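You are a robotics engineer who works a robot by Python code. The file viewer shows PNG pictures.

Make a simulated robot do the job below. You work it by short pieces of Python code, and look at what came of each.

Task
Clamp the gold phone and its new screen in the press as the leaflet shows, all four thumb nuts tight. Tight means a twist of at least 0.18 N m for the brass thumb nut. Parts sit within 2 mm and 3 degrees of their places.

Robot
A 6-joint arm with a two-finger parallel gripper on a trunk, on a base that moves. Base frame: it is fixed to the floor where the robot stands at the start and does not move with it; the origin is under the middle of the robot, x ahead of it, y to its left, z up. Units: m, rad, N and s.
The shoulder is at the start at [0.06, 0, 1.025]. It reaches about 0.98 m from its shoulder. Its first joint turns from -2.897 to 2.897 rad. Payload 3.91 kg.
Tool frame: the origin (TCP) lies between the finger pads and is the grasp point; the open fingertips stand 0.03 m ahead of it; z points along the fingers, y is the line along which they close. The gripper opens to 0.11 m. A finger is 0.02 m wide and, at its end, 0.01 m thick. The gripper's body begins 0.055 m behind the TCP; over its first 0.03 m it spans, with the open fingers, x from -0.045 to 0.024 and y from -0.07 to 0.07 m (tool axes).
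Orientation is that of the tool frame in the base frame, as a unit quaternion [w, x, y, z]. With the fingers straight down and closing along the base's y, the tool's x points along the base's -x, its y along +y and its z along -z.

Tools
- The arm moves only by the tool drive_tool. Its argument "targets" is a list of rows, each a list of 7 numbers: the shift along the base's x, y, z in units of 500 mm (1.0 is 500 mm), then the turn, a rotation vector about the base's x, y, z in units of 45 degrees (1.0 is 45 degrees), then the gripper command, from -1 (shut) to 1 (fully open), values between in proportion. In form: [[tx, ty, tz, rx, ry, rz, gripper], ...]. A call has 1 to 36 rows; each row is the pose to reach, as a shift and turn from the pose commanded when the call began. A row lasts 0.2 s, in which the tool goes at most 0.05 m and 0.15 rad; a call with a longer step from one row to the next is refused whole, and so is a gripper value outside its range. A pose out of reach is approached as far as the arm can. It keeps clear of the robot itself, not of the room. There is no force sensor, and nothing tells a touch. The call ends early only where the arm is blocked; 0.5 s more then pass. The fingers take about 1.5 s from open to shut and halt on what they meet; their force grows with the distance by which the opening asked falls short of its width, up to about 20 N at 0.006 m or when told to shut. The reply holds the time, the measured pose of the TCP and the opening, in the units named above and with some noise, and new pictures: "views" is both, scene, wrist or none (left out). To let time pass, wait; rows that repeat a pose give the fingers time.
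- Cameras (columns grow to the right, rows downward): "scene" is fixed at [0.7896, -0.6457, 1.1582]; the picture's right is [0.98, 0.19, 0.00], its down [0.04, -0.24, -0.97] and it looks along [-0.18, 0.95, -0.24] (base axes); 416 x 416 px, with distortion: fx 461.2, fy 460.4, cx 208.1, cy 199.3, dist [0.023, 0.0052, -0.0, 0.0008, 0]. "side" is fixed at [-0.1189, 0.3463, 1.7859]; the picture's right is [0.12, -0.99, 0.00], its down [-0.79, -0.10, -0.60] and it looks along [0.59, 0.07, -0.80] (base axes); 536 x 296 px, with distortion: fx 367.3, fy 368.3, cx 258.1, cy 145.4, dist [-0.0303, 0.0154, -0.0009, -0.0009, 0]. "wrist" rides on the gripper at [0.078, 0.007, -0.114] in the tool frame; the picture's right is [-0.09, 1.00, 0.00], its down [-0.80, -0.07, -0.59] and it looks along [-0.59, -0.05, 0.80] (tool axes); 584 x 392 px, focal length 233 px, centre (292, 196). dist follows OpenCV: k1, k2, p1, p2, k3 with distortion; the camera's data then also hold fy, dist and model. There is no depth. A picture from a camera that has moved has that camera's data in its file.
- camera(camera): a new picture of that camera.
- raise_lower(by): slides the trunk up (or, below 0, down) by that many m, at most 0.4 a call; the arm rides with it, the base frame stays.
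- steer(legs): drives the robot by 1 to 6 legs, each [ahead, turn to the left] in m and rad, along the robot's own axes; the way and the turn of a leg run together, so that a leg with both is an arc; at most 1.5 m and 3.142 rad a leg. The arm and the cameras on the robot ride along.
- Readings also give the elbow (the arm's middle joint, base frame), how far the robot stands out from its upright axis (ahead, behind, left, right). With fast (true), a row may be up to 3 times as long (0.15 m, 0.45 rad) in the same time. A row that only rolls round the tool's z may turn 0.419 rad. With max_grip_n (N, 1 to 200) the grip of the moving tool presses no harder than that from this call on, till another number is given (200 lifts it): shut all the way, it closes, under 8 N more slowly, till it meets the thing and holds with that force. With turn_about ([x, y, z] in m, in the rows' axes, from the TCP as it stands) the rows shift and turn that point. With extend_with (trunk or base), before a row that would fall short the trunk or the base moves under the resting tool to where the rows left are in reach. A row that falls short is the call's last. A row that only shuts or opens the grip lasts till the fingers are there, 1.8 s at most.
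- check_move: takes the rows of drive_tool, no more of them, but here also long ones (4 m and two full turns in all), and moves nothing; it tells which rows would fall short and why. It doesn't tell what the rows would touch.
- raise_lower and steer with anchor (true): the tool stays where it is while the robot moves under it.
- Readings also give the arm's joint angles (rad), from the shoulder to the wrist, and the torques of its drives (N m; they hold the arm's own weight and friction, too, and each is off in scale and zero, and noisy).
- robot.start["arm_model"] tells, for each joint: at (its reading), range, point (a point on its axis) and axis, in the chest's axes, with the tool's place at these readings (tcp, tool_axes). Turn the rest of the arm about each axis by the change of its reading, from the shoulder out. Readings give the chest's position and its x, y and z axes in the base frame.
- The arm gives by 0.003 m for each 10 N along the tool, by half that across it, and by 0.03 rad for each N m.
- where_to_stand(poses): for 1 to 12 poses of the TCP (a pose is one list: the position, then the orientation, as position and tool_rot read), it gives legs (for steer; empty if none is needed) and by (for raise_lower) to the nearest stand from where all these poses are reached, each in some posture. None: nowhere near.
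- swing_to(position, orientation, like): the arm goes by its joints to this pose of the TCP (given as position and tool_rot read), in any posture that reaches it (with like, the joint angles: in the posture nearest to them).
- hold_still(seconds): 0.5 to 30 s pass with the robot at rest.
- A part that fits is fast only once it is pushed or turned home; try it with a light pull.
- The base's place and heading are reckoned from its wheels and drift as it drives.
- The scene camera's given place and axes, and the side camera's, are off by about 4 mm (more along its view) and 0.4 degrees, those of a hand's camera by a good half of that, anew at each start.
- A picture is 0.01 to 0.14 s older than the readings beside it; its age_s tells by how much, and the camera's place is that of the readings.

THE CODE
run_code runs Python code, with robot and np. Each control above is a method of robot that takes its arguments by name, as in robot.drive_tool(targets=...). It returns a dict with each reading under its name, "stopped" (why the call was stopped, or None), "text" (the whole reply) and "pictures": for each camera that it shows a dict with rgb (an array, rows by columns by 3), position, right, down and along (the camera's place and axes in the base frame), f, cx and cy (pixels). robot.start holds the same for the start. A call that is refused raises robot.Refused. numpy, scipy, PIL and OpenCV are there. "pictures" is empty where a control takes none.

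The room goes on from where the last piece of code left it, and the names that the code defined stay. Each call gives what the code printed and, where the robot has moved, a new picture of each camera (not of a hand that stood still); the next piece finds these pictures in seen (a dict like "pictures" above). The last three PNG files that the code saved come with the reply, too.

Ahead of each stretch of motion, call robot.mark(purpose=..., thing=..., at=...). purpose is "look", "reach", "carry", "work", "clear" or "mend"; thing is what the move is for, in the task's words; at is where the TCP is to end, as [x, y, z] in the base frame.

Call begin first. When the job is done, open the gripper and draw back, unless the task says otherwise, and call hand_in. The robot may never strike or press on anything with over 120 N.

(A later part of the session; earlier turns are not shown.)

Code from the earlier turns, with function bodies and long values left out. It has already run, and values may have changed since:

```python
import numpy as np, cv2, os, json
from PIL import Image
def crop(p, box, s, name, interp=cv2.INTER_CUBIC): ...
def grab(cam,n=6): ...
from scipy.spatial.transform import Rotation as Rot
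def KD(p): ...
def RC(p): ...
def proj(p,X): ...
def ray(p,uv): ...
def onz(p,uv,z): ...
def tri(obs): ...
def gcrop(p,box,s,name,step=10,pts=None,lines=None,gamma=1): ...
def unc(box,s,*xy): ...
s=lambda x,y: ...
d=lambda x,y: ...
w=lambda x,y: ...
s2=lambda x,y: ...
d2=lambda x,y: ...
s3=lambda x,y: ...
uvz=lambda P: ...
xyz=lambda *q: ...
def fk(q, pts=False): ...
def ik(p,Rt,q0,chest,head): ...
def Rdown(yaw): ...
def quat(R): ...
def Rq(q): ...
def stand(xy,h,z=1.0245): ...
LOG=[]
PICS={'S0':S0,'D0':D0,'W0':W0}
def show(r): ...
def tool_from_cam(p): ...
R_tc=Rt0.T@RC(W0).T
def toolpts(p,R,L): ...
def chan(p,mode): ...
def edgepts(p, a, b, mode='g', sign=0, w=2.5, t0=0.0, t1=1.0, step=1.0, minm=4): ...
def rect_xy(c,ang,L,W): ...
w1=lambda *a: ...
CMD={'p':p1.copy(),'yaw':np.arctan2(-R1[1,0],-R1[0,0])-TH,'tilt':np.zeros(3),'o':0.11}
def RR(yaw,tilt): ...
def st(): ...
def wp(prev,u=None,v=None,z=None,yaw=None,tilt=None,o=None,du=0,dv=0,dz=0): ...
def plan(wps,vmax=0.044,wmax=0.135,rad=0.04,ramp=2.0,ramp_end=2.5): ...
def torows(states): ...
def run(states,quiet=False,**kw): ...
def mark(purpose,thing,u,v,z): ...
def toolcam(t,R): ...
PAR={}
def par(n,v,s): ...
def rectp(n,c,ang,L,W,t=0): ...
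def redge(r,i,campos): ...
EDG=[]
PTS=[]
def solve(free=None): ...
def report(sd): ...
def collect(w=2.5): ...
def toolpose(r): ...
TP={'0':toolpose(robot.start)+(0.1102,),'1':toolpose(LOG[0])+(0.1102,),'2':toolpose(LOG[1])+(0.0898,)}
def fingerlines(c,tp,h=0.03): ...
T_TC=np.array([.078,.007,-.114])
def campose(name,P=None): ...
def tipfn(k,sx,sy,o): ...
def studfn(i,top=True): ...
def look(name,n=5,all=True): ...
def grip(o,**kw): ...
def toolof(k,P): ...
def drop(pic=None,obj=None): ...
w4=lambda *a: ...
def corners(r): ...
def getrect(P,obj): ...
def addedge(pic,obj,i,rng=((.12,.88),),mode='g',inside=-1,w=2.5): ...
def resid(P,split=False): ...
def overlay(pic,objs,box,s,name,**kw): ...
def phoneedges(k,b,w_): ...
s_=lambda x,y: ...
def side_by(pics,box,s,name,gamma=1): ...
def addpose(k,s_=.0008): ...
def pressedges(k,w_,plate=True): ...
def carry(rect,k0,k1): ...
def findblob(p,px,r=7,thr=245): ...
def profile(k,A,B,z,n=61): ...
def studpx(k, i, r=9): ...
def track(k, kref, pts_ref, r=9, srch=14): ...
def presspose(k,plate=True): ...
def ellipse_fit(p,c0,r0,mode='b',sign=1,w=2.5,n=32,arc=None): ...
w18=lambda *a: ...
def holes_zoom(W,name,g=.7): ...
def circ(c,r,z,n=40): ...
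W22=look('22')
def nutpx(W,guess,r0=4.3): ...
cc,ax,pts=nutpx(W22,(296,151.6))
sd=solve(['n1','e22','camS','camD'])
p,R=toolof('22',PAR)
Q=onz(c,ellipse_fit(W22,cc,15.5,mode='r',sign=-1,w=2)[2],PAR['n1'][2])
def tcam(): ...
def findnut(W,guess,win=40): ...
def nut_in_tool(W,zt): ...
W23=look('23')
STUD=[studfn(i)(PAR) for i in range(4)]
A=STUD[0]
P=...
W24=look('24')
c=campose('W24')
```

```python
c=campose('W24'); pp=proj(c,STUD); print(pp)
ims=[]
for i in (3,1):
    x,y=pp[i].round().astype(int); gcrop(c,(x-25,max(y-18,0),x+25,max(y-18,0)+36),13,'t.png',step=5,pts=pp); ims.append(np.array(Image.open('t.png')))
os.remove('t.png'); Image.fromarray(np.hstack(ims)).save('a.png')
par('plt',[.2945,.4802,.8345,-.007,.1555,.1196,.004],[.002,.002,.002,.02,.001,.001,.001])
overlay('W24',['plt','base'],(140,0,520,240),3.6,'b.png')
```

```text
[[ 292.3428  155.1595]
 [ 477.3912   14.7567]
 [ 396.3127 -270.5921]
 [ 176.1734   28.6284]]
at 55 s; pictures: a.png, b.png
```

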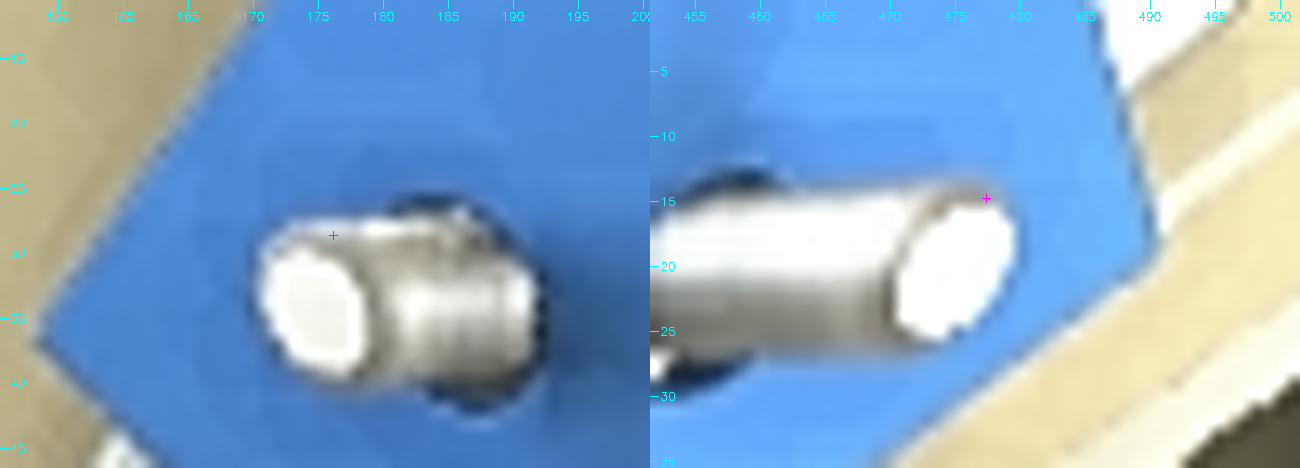

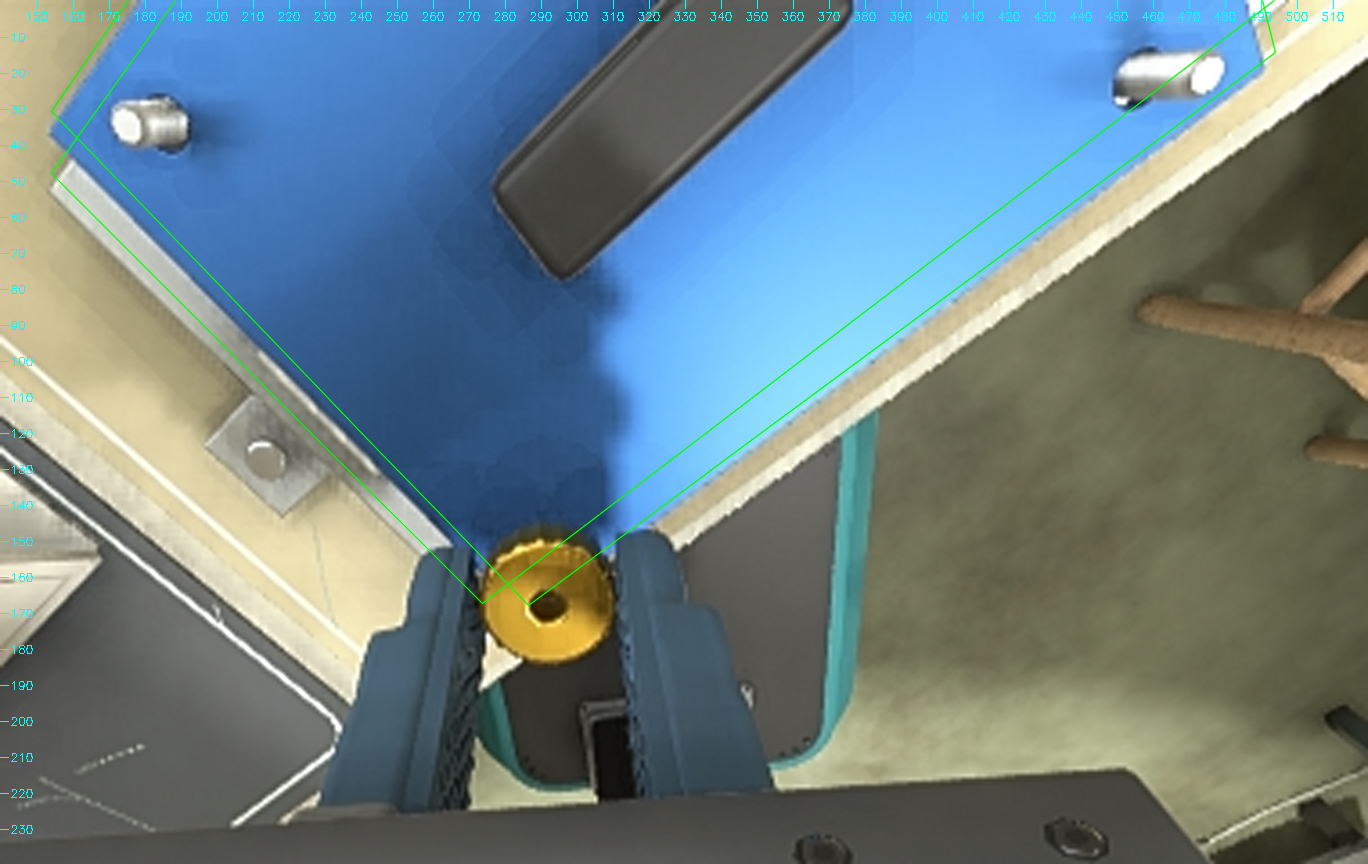

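```python
def studtop(W,g,r0=4.3):
    cc=ellipse_fit(W,g,r0,mode='r',sign=-1,w=1.3)[0]; return ellipse_fit(W,cc,r0,mode='r',sign=-1,w=1.3)[0]
pD=np.array([174.6,34.4]); pB=np.array([475.0,20.1]); print(studtop(W24,pD),studtop(W24,pB,4.6))
addpose('24',.0015)
PTS.append(('W24',studfn(3),pD,.3)); PTS.append(('W24',studfn(1),pB,.3))
PTS.append(('W21',studfn(0),unc((100,0),3.6,312,258)[0],.3)); PTS.append(('W21',studfn(3),unc((100,0),3.6,1009,186)[0],.3))
solve(['e24','e21'])
for w_ in (3,1.5):
    drop('W24'); drop('W21'); drop('S22')
    addedge('W24','plt',0,((.25,.97),),mode='rb',w=w_); addedge('W24','plt',3,((.02,.45),),mode='rb',w=w_); addedge('W24','plt',2,((.9,.99),),mode='rb',w=w_)
    addedge('W24','base',3,((.05,.33),),mode='b',inside=1,w=w_)
    addedge('W21','plt',0,((.05,.75),),mode='rb',w=w_); addedge('W21','plt',2,((.2,.95),),mode='rb',w=w_); addedge('W21','plt',3,((.05,.95),),mode='rb',w=w_)
    addedge('S22','plt',0,((.1,.9),),mode='rb',w=w_); addedge('S22','plt',2,((.05,.5),),mode='rb',w=w_)
    sd=solve(['e24','e21','plt'])
report(sd)
p,R=toolof('24',PAR); print('true tool',p,'z axis',R[:,2],'cmd',st()[:3]); print('stud in tool mm',R.T@(STUD[0]-p)*1000)
print([(e['pic'],e['obj'],e['i'],round(float(r.mean()),2)) for e,r in zip(EDG,resid(PAR,True)) if e['pic'] in('W24','W21','S22')],resid(PAR,True)[-4:])
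c=campose('S24'); gcrop(c,(100,215,140,260),20,'a.png',gamma=.7,lines=fingerlines(c,(p,R,.0251))+[proj(c,[STUD[0],STUD[0]-[0,0,.017]])],step=5)
cc=ellipse_fit(W24,(291.8,167.8),4.8,mode='r',sign=1,w=1.3)[0]; print(cc,onz(tcam(),cc,.0192))
```

```text
[174.7259  34.3944] [474.9474  20.3354]
e24 [ 0.0022  0.0012 -0.0011 -0.0004  0.0003 -0.0017] +- [0.2 0.2 0.2 2.4 2.1 1. ]
e21 [-0.      0.0013 -0.      0.0007 -0.0005  0.0024] +- [0.1 0.1 0.2 2.4 2.2 1.4]
plt [ 0.2945  0.48    0.8349 -0.0059  0.1555  0.1193  0.0035] +- [0.5 0.1 0.3 1.6 1.  0.3 0.5]
true tool [0.2338 0.4334 0.8864] z axis [ 0.0025 -0.0003 -1.    ] cmd [0.2326 0.4328 0.8865]
stud in tool mm [-1.2119 -0.7075 35.3692]
[('W24', 'plt', 0, -0.04), ('W24', 'plt', 3, -0.05), ('W24', 'plt', 2, -0.01), ('W24', 'base', 3, 0.0), ('W21', 'plt', 0, 0.05), ('W21', 'plt', 2, -0.01), ('W21', 'plt', 3, 0.03), ('S22', 'plt', 0, -0.03), ('S22', 'plt', 2, 0.05)] [array([ 0.2329, -0.14  ]), array([-0.1326, -0.143 ]), array([-0.1969, -0.057 ]), array([ 0.0674, -0.0224])]
[291.7047 167.8847] [[ 0.0005 -0.0002  0.0192]]
at 55 s; pictures: a.png
```

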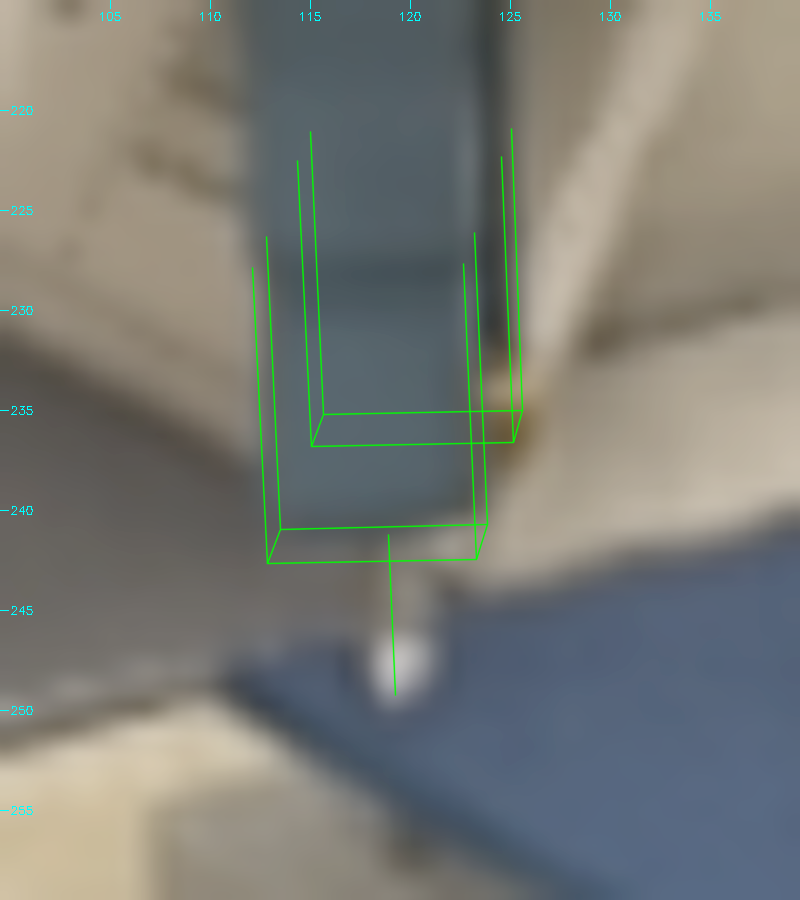

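```python
def truepose(k,studs,edges,tool_guess=None,sig=.0015,verbose=True):
    # pose of the hand from visible stud tops and edges of the plate
    addpose(k,sig); W=PICS['W'+k]; PTS[:]=[p_ for p_ in PTS if p_[0]!='W'+k]; drop('W'+k)
    if tool_guess is not None: PAR['e'+k][:3]=tool_guess-TP[k][0]
    for i in studs:
        g=proj(campose('W'+k),studfn(i)(PAR))[0]
        x,y=g.round().astype(int); r=9; sub=W['rgb'][max(y-r,0):y+r+1,x-r:x+r+1].astype(float).min(2)
        g=studtop(W,studtop(W,g,4.4),4.4); PTS.append(('W'+k,studfn(i),g,.3))
    if studs: solve(['e'+k])
    for w_ in (3,1.5):
        drop('W'+k)
        for o,i,rg in edges: addedge('W'+k,o,i,(rg,),w=w_,**({'mode':'rb'} if o=='plt' else {'mode':'b','inside':1}))
        solve(['e'+k])
    p,R=toolof(k,PAR); rs=resid(PAR,True)
    if verbose: print('true tool',p,'true-cmd mm',((p-st()[:3])*1000).round(1),'res',[round(float(r.mean()),2) for e,r in zip(EDG,rs) if e['pic']=='W'+k],[r.round(1).tolist() for e,r in zip(PTS,rs[len(EDG):]) if e[0]=='W'+k])
    return p,R
mark('carry','thumb nut',.2315,.432,.879)
a=wp(st(),u=.2315,v=.4320)
run([wp(a,z=.885),wp(a,z=.8825),wp(a,z=.8805),wp(a,z=.879)])
W25=look('25')
EA=[('plt',0,(.25,.97)),('plt',3,(.02,.45)),('plt',2,(.9,.99)),('base',3,(.05,.33))]
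p,R=truepose('25',[],EA,tool_guess=np.array([.2327,.4326,LOG[-1]['position'][2]-.0007]))
print('stud in tool mm',R.T@(STUD[0]-p)*1000)
c=campose('W25')
gcrop(c,(140,0,520,240),3.6,'a.png',pts=proj(c,STUD))
gcrop(PICS['S25'],(90,200,160,270),14,'b.png',gamma=.7)
side_by([W24,W25],(265,135,320,195),12,'c.png',gamma=.7)
```

```text
t 55.9 pos [0.4553, 0.1786, 0.8792] uvz [0.231  0.4311 0.8792] open 0.0251 stopped None
  yaw(table) -125.12 z-axis(uv) [0.0013 0.0015] q [-0.202, 0.229, 0.0, 2.487, -0.005, 0.428, -2.885] tau [0.76, -16.12, 0.21, -5.41, -0.01, -0.06, 0.04]
  cmd [0.2315 0.432  0.879 ] 235.0
cam-tool - reported mm [0.7 0.3 2. ] rot mrad [-2.3 -1.1  0.7] reported - cmd mm [-0.5 -0.9  0.2]
true tool [0.233  0.4321 0.88  ] true-cmd mm [1.5 0.1 1. ] res [-0.01, 0.01, -0.01, -0.0] []
stud in tool mm [ 0.2948 -0.7043 28.8874]
at 56 s; pictures: scene, wrist, side, a.png, b.png, c.png
```

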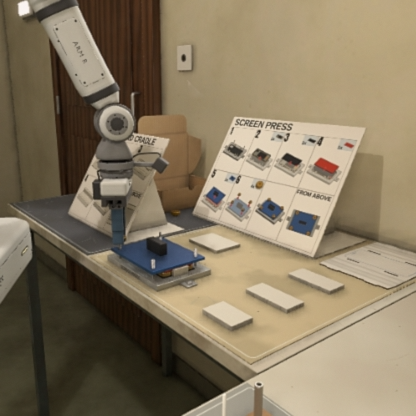

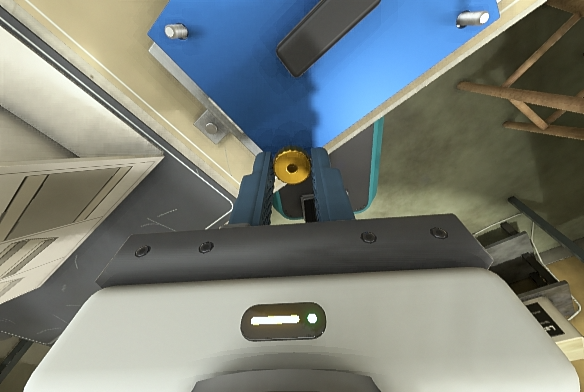

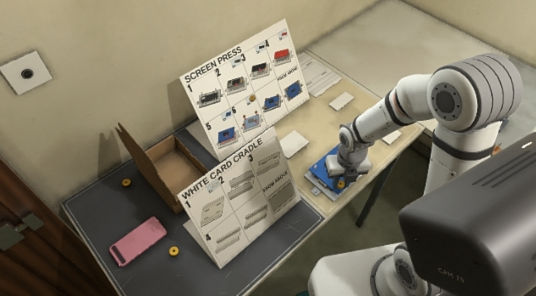

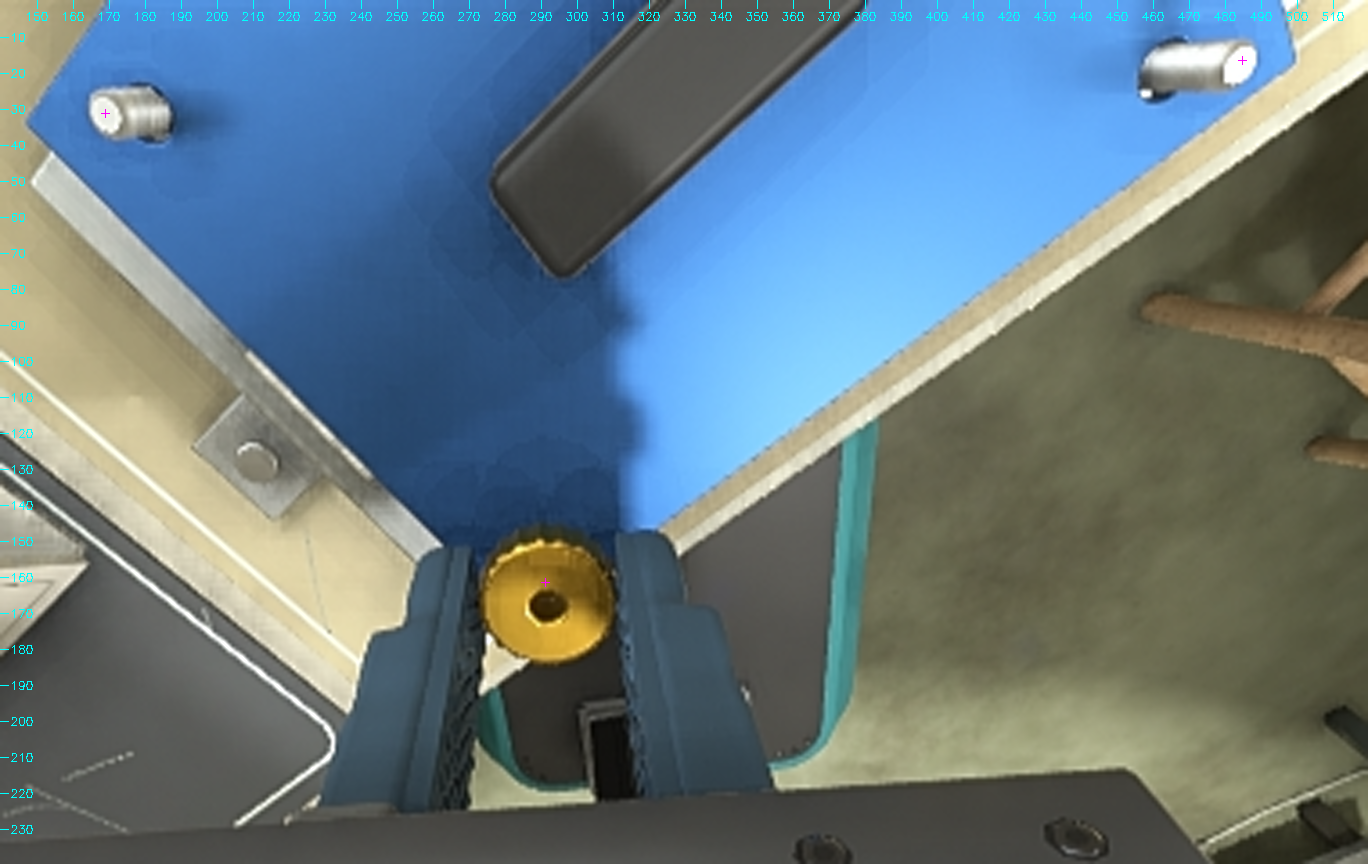

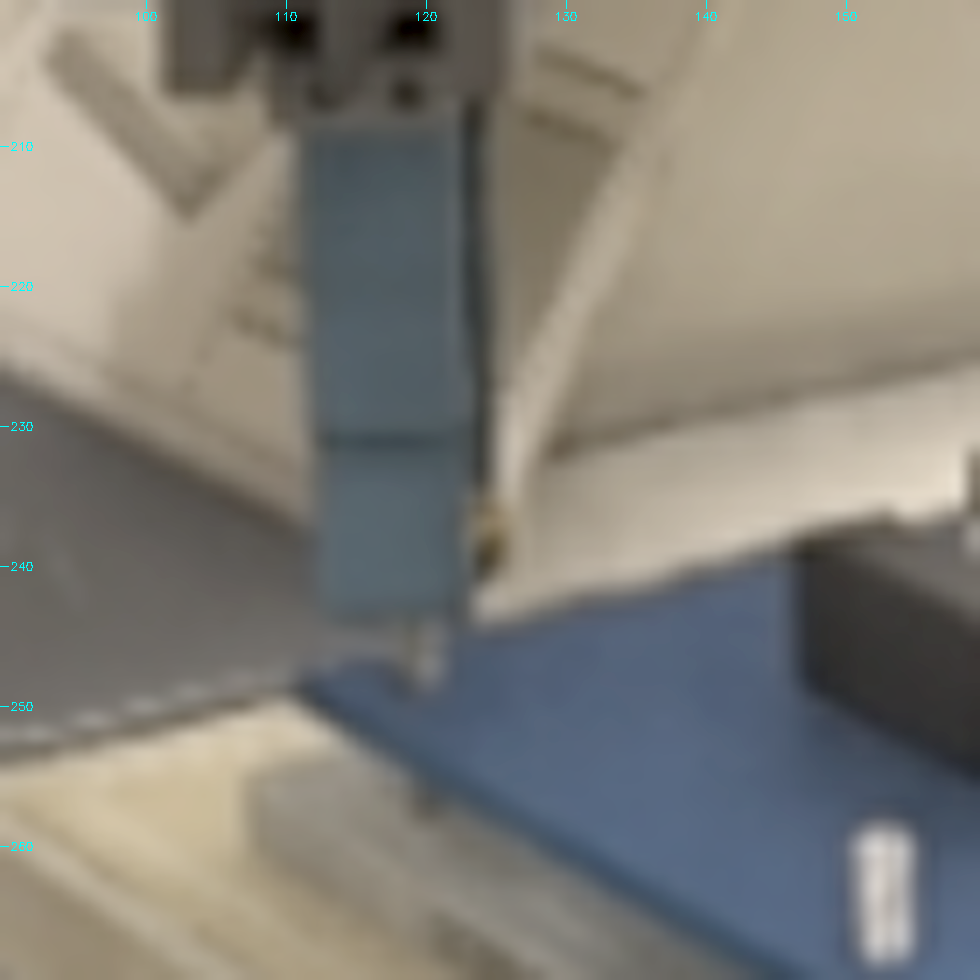

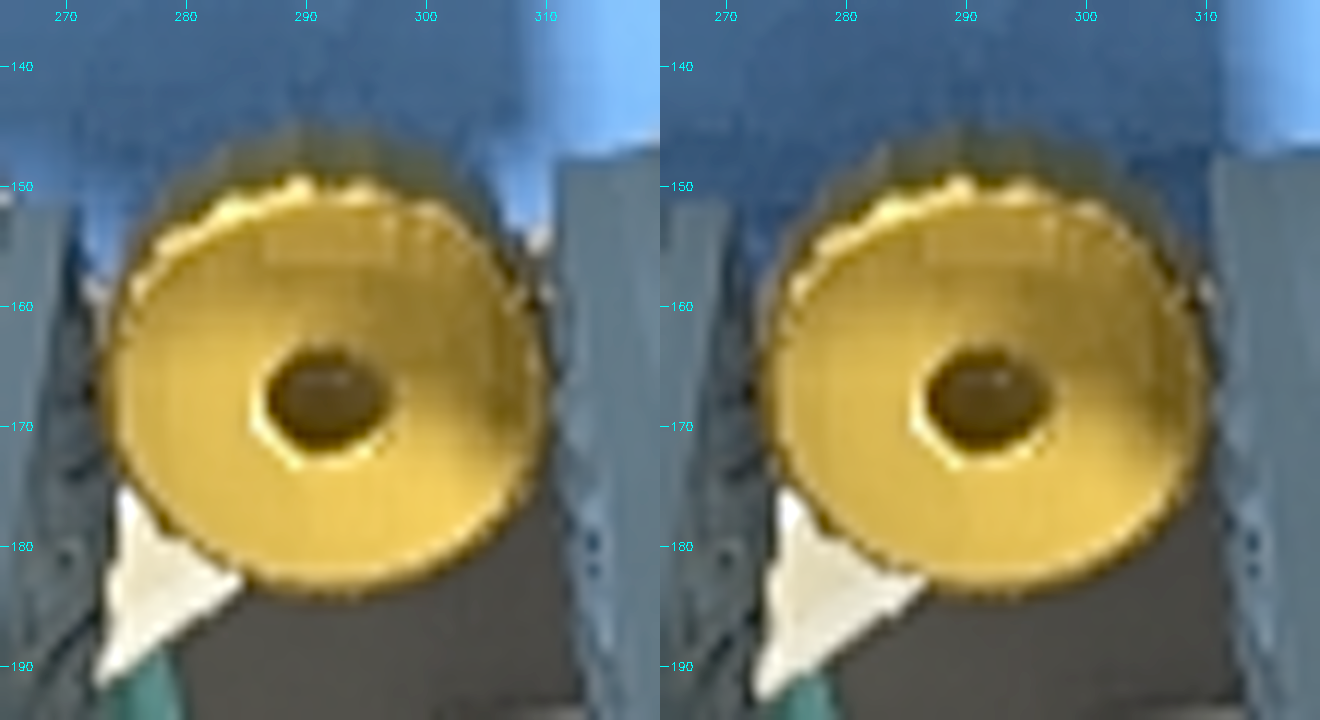

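```python
mark('work','thumb nut',.2313,.4322,.8765)
a=wp(st(),u=.2313,v=.4322)
run([wp(a,z=.8778),wp(a,z=.8765)])
W26=look('26')
p,R=truepose('26',[3,1],EA,tool_guess=np.array([.2328,.4323,LOG[-1]['position'][2]]))
print('stud in tool mm',R.T@(STUD[0]-p)*1000)
side_by([W25,W26],(265,135,320,195),12,'c.png',gamma=.7)
```

```text
t 56.6 pos [0.4556, 0.1777, 0.8768] uvz [0.2318 0.4306 0.8768] open 0.0251 stopped None
  yaw(table) -125.24 z-axis(uv) [0.0028 0.0001] q [-0.204, 0.236, 0.0, 2.489, -0.009, 0.417, -2.882] tau [0.74, -16.35, 0.18, -6.14, 0.0, 0.02, 0.06]
  cmd [0.2313 0.4322 0.8765] 235.0
cam-tool - reported mm [-0.7  0.2 -0.3] rot mrad [-1.8 -1.1  1.2] reported - cmd mm [ 0.5 -1.6  0.3]
true tool [0.2326 0.4318 0.8771] true-cmd mm [ 1.3 -0.4  0.6] res [-0.06, -0.02, 0.04, -0.06] [[0.1, -0.2], [-0.2, -0.4]]
stud in tool mm [ 0.8377 -0.5988 26.0625]
at 57 s; pictures: scene, wrist, side, c.png
```

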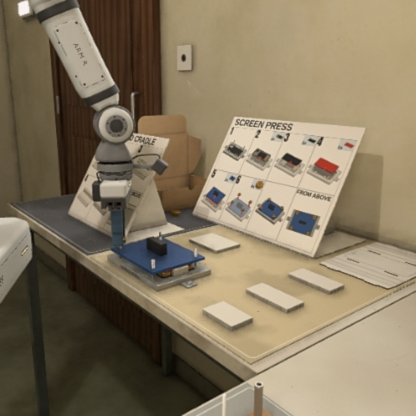

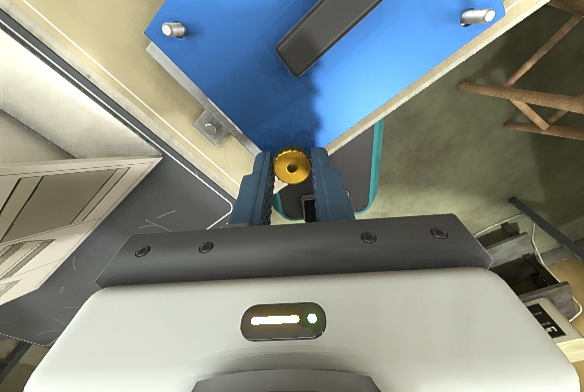

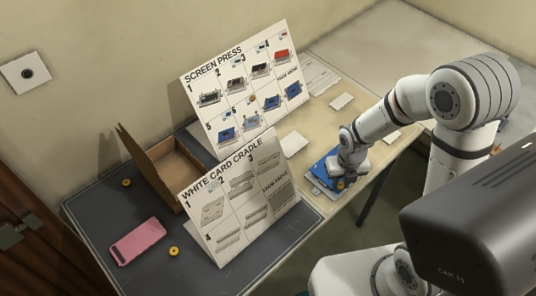

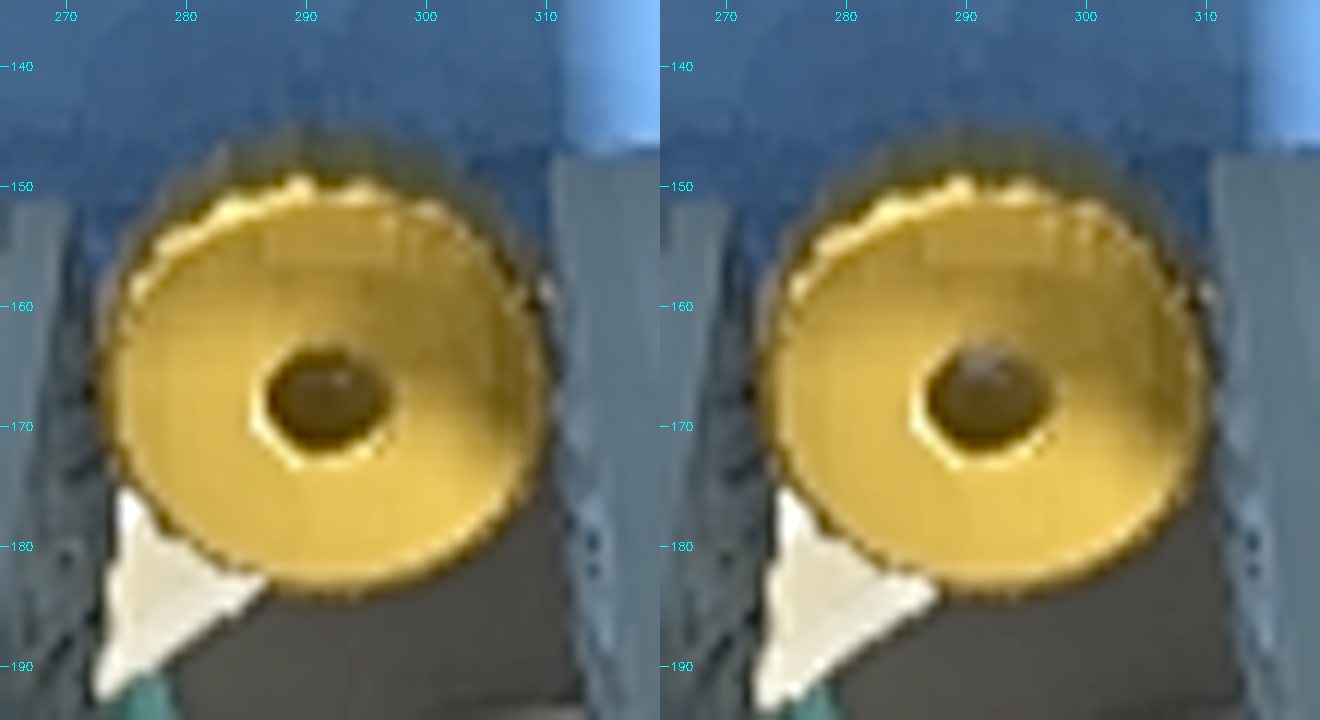

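```python
mark('work','thumb nut',.2313,.4324,.868)
for zz in (.8725,.869,.8655):
    a=wp(st(),u=.2313,v=.4324); z0=a[2]
    r=run([wp(a,z=(z0+zz)/2),wp(a,z=zz)])
    if r['position'][2]-zz>.0015 or r['joint torques'][1]>-14.8: break
W27=look('27')
p,R=truepose('27',[3,1],EA,tool_guess=np.array([.2326,.432,LOG[-1]['position'][2]]))
print('stud in tool mm',R.T@(STUD[0]-p)*1000)
side_by([W26,W27],(265,135,320,195),12,'c.png',gamma=.7)
gcrop(PICS['S27'],(90,200,160,270),14,'b.png',gamma=.7)
```

```text
t 57.6 pos [0.4557, 0.1783, 0.873] uvz [0.2315 0.4311 0.873 ] open 0.0251 stopped None
  yaw(table) -125.24 z-axis(uv) [0.0028 0.0001] q [-0.204, 0.248, 0.0, 2.489, -0.009, 0.405, -2.882] tau [0.64, -17.67, 0.15, -6.02, 0.02, 0.0, 0.03]
  cmd [0.2313 0.4324 0.8725] 235.0
t 58.2 pos [0.4551, 0.1788, 0.8707] uvz [0.2307 0.4311 0.8707] open 0.0251 stopped None
  yaw(table) -125.24 z-axis(uv) [0.0028 0.0001] q [-0.206, 0.255, 0.0, 2.491, -0.009, 0.396, -2.882] tau [1.1, -14.49, 0.15, -4.75, -0.01, -0.17, 0.01]
  cmd [0.2313 0.4324 0.869 ] 235.0
cam-tool - reported mm [-1.3  0.4  1.9] rot mrad [-0.6 -0.2  0.7] reported - cmd mm [-0.6 -1.3  1.7]
true tool [0.2327 0.4325 0.8712] true-cmd mm [1.4 0.1 2.2] res [-0.07, -0.0, 0.05, -0.08] [[0.0, -0.3], [-0.2, -0.4]]
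stud in tool mm [ 0.199  -0.3482 20.1658]
at 58 s; pictures: scene, wrist, side, c.png, b.png
```

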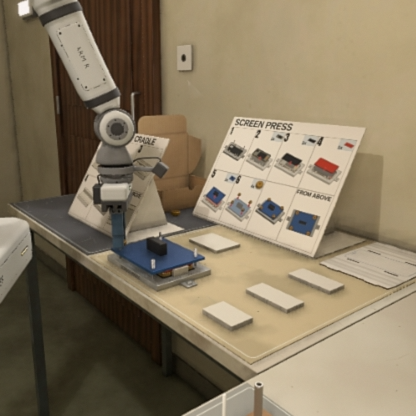

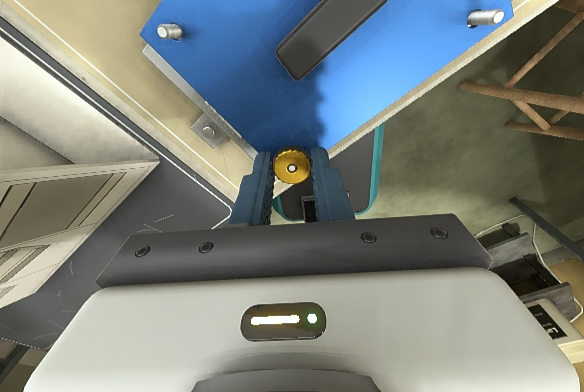

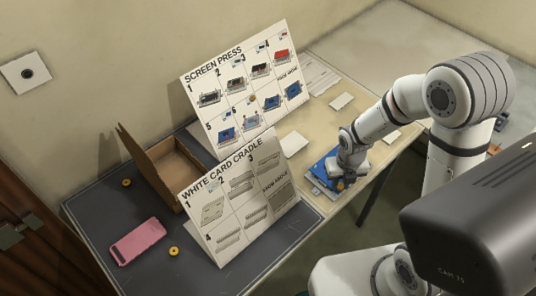

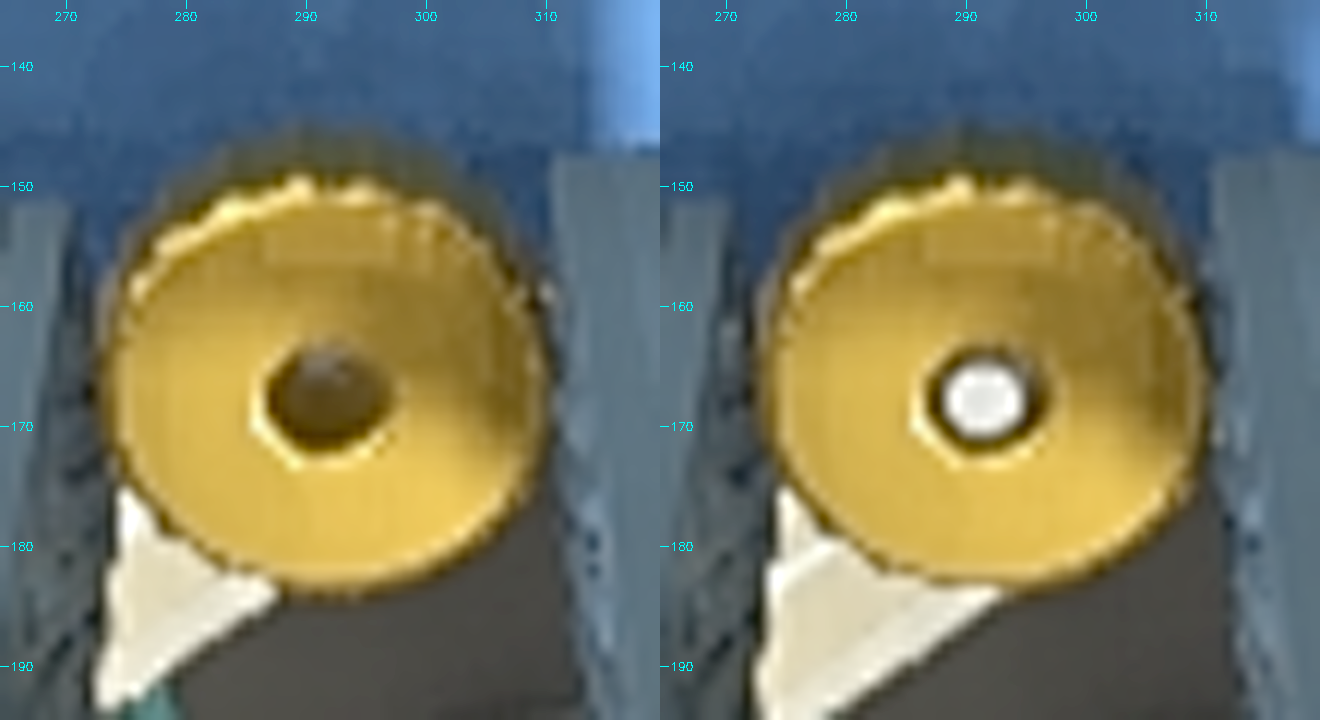

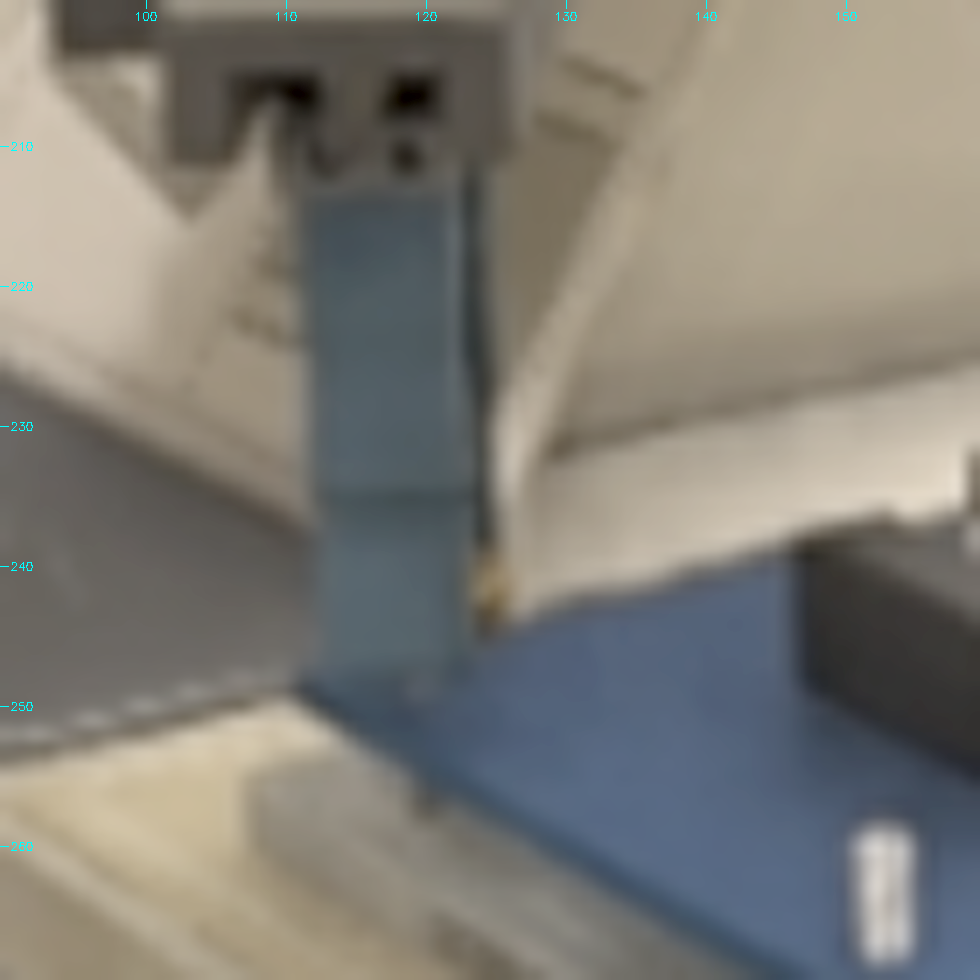

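```python
def roll(yaw1,z1=None,u=None,v=None,o=None,w=.40,ramp=1.5):
    a=st(); b=wp(a,yaw=yaw1,z=z1,u=u,v=v); L=abs(b[3]-a[3])/w
    n=max(2,int(np.ceil(L+ramp))); tt=np.linspace(0,n,n*20+1); vv=np.minimum(1,np.minimum(tt/ramp,(n-tt)/ramp)); ss=np.r_[0,np.cumsum((vv[1:]+vv[:-1])/2)]; ss/=ss[-1]
    S_=[a+(b-a)*x for x in ss[20::20]]
    if o is not None:
        for s_ in S_: s_[7]=o
    return S_
mark('work','thumb nut',.2316,.4326,.8682)
try:
    r=run(roll(-98,z1=.8682,u=.2316,v=.4326),max_grip_n=15)
except robot.Refused as e: print('refused',e)
W28=look('28')
c=campose('W28') if 'e28' in PAR else None
addpose('28',.0015); c=campose('W28')
gcrop(c,(100,0,520,240),3.3,'a.png',pts=proj(c,STUD))
side_by([W27,W28],(265,135,320,195),12,'c.png',gamma=.7)
gcrop(PICS['S28'],(90,200,160,270),14,'b.png',gamma=.7)
```

```text
t 62.1 pos [0.4548, 0.1789, 0.8691] uvz [0.2304 0.431  0.8691] open 0.0248 stopped None
  yaw(table) -97.91 z-axis(uv) [ 0.0018 -0.001 ] q [-0.202, 0.258, 0.0, 2.489, 0.0, 0.396, 2.916] tau [0.77, -15.94, 0.18, -6.8, 0.03, -0.33, 0.07]
  cmd [0.2316 0.4326 0.8682] -98.0
cam-tool - reported mm [0.3 0.3 0.8] rot mrad [-0.8  2.7 -0.7] reported - cmd mm [-1.2 -1.6  0.9]
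at 62 s; pictures: scene, wrist, side, a.png, c.png, b.png
```

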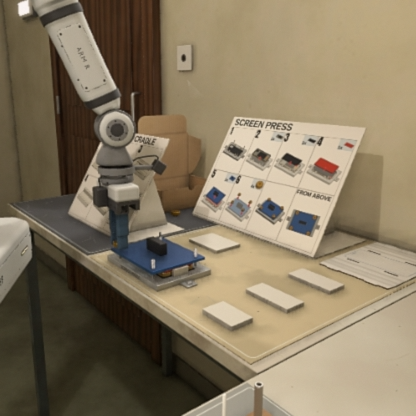

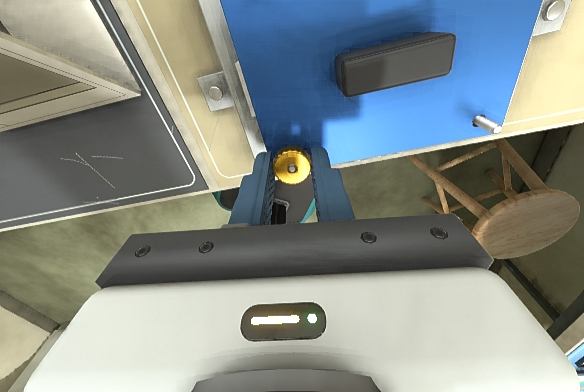

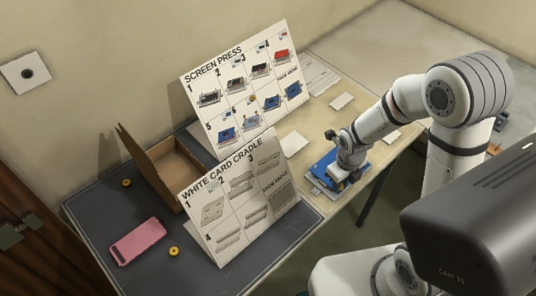

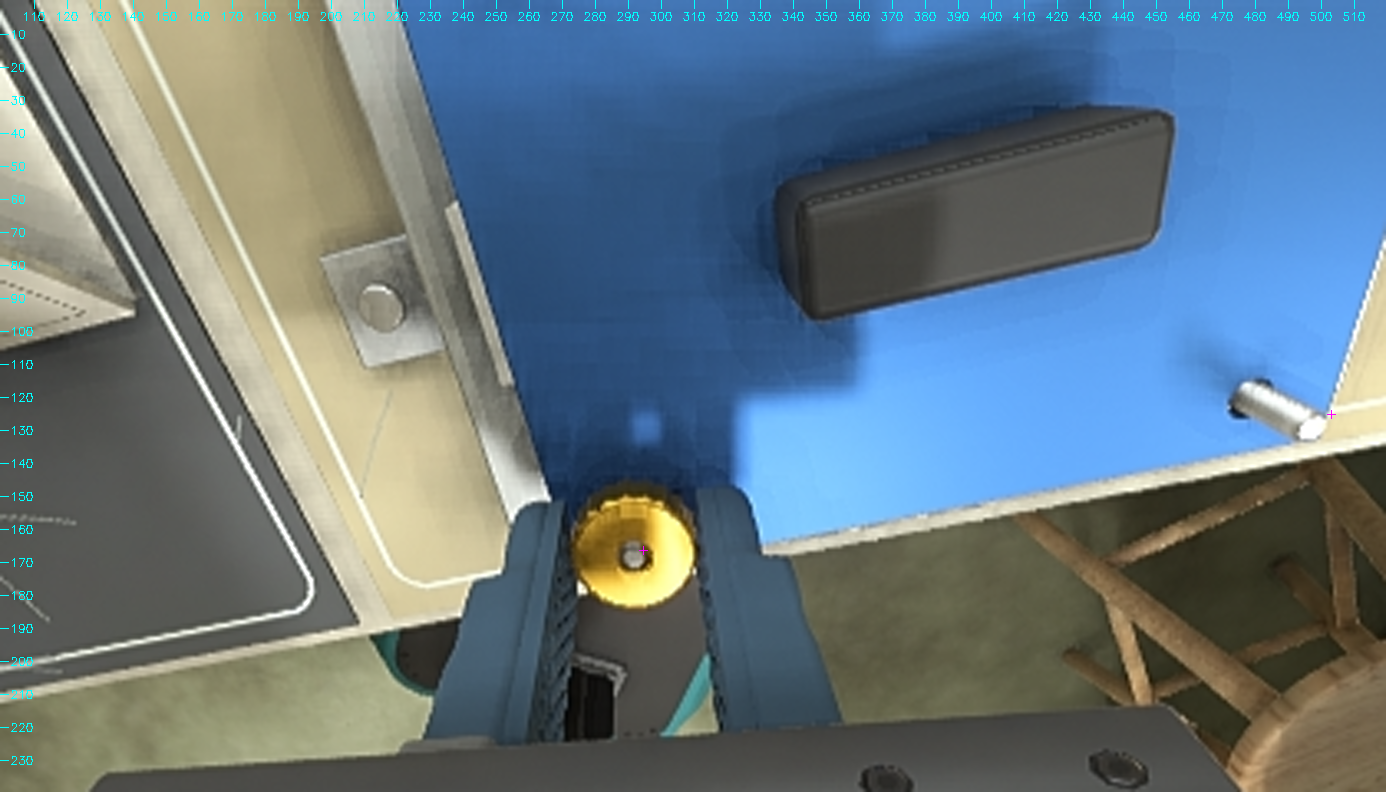

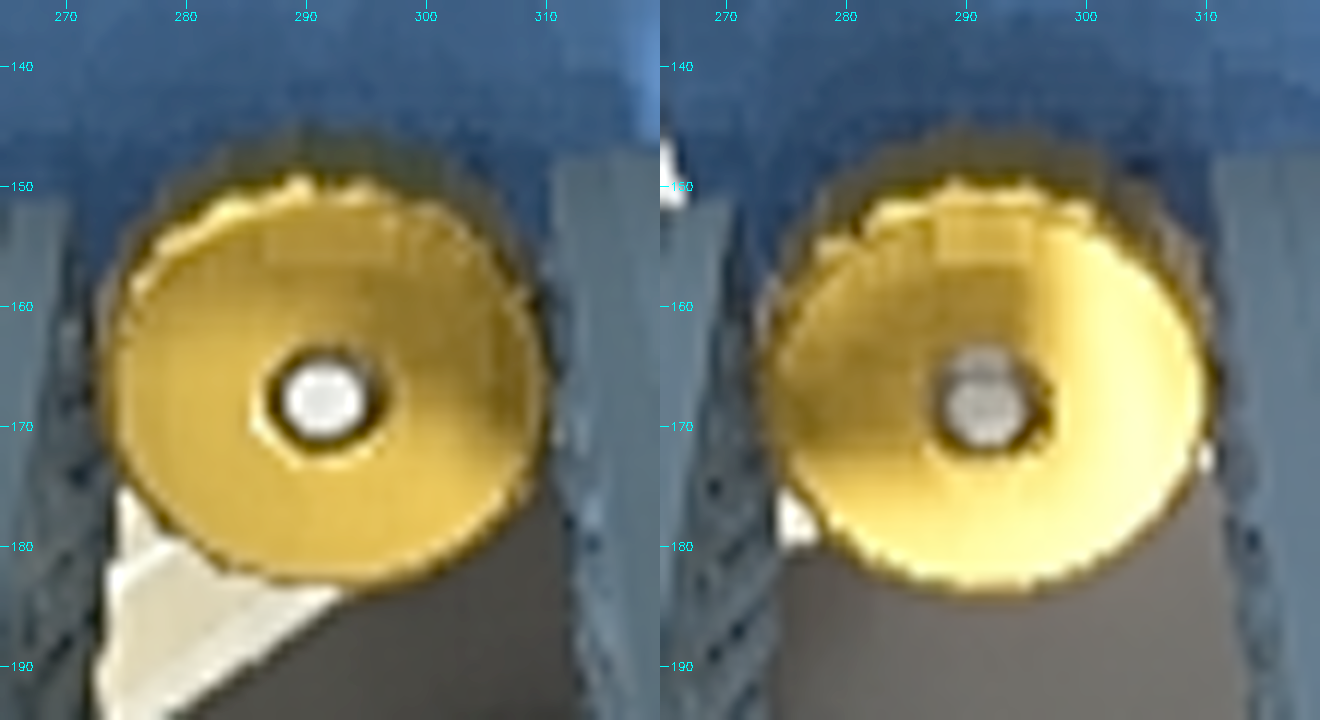

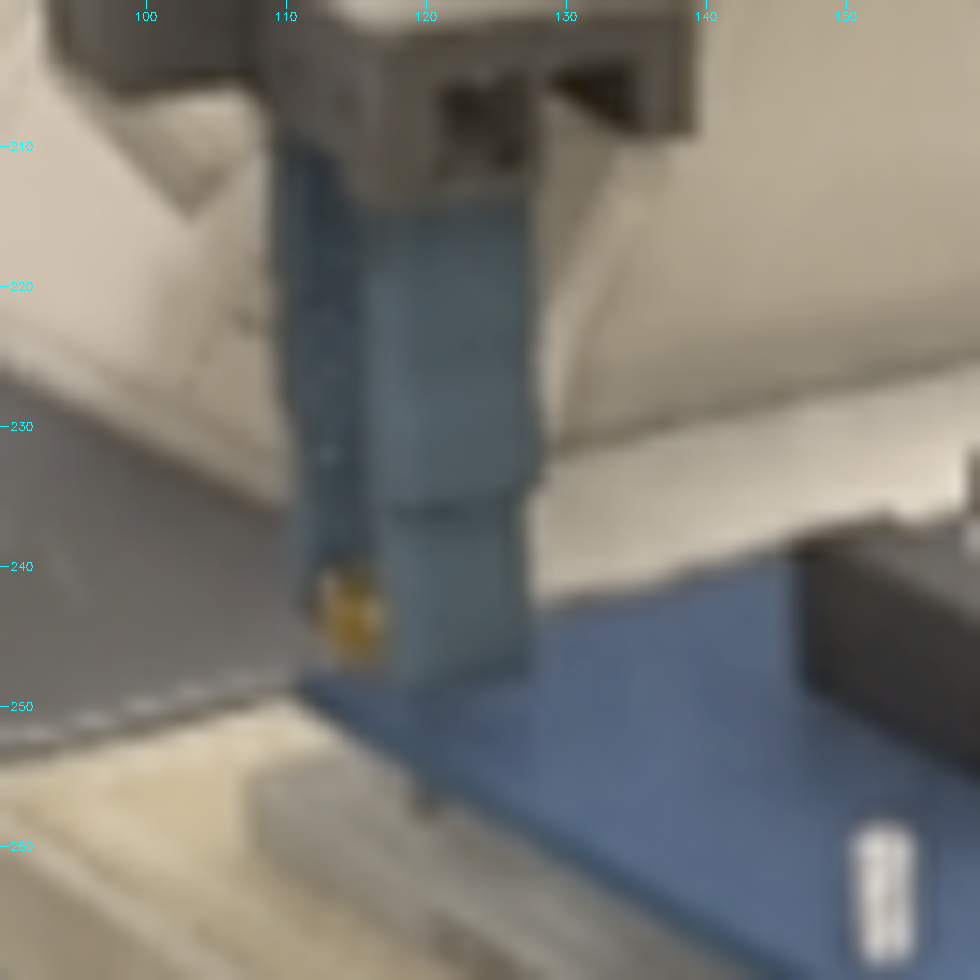

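```python
EA2=[('plt',0,(.3,.85)),('plt',3,(.35,.75)),('plt',1,(.1,.35))]
p,R=truepose('28',[1],EA2,tool_guess=np.array([.2326,.4328,.8698])); print('stud in tool mm',R.T@(STUD[0]-p)*1000)
def stroke(y0,y1,z0,z1,f,u=None,v=None):
    a=st(); rows=[wp(a,o=.034)]
    keep=dict(CMD); CMD['o']=.034
    rows+=roll(y0,z1=z0,u=u,v=v); b=rows[-1]
    rows.append(wp(b,o=0.0))
    CMD.update(p=xyz(b[:3]),yaw=b[3],o=0.0); rows+=roll(y1,z1=z1); CMD.update(keep)
    return run(rows,max_grip_n=f)
mark('work','thumb nut',.2316,.4326,.868)
stroke(235,-98,.8695,.8681,6)
W29=look('29')
p,R=truepose('29',[1],EA2,tool_guess=np.array([.2326,.4328,.8686])); print('stud in tool mm',R.T@(STUD[0]-p)*1000)
side_by([W28,W29],(265,135,320,195),12,'c.png',gamma=.7)
side_by([PICS['S28'],PICS['S29']],(100,225,210,280),11,'b.png',gamma=.7)
```

```text
true tool [0.2326 0.4328 0.8701] true-cmd mm [1.  0.2 1.9] res [0.09, 0.0, 0.05] [[0.6, 0.8]]
stud in tool mm [ 0.0211 -0.05   19.0272]
t 71.1 pos [0.4562, 0.1796, 0.8684] uvz [0.231  0.4324 0.8684] open 0.0256 stopped None
  yaw(table) -98.02 z-axis(uv) [ 0.0008 -0.0027] q [-0.202, 0.262, 0.0, 2.487, 0.002, 0.396, 2.916] tau [0.43, -16.75, 0.14, -5.65, 0.08, -0.1, 0.02]
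  cmd [0.2316 0.4326 0.8681] -98.0
cam-tool - reported mm [ 0.1 -1.8  0.9] rot mrad [-1.4  1.6  0.1] reported - cmd mm [-0.6 -0.2  0.3]
true tool [0.2322 0.434  0.869 ] true-cmd mm [0.6 1.4 0.9] res [0.15, 0.01, -0.14] [[-1.1, 0.6]]
stud in tool mm [-1.1463  0.5051 17.9132]
at 71 s; pictures: scene, wrist, side, c.png, b.png
```

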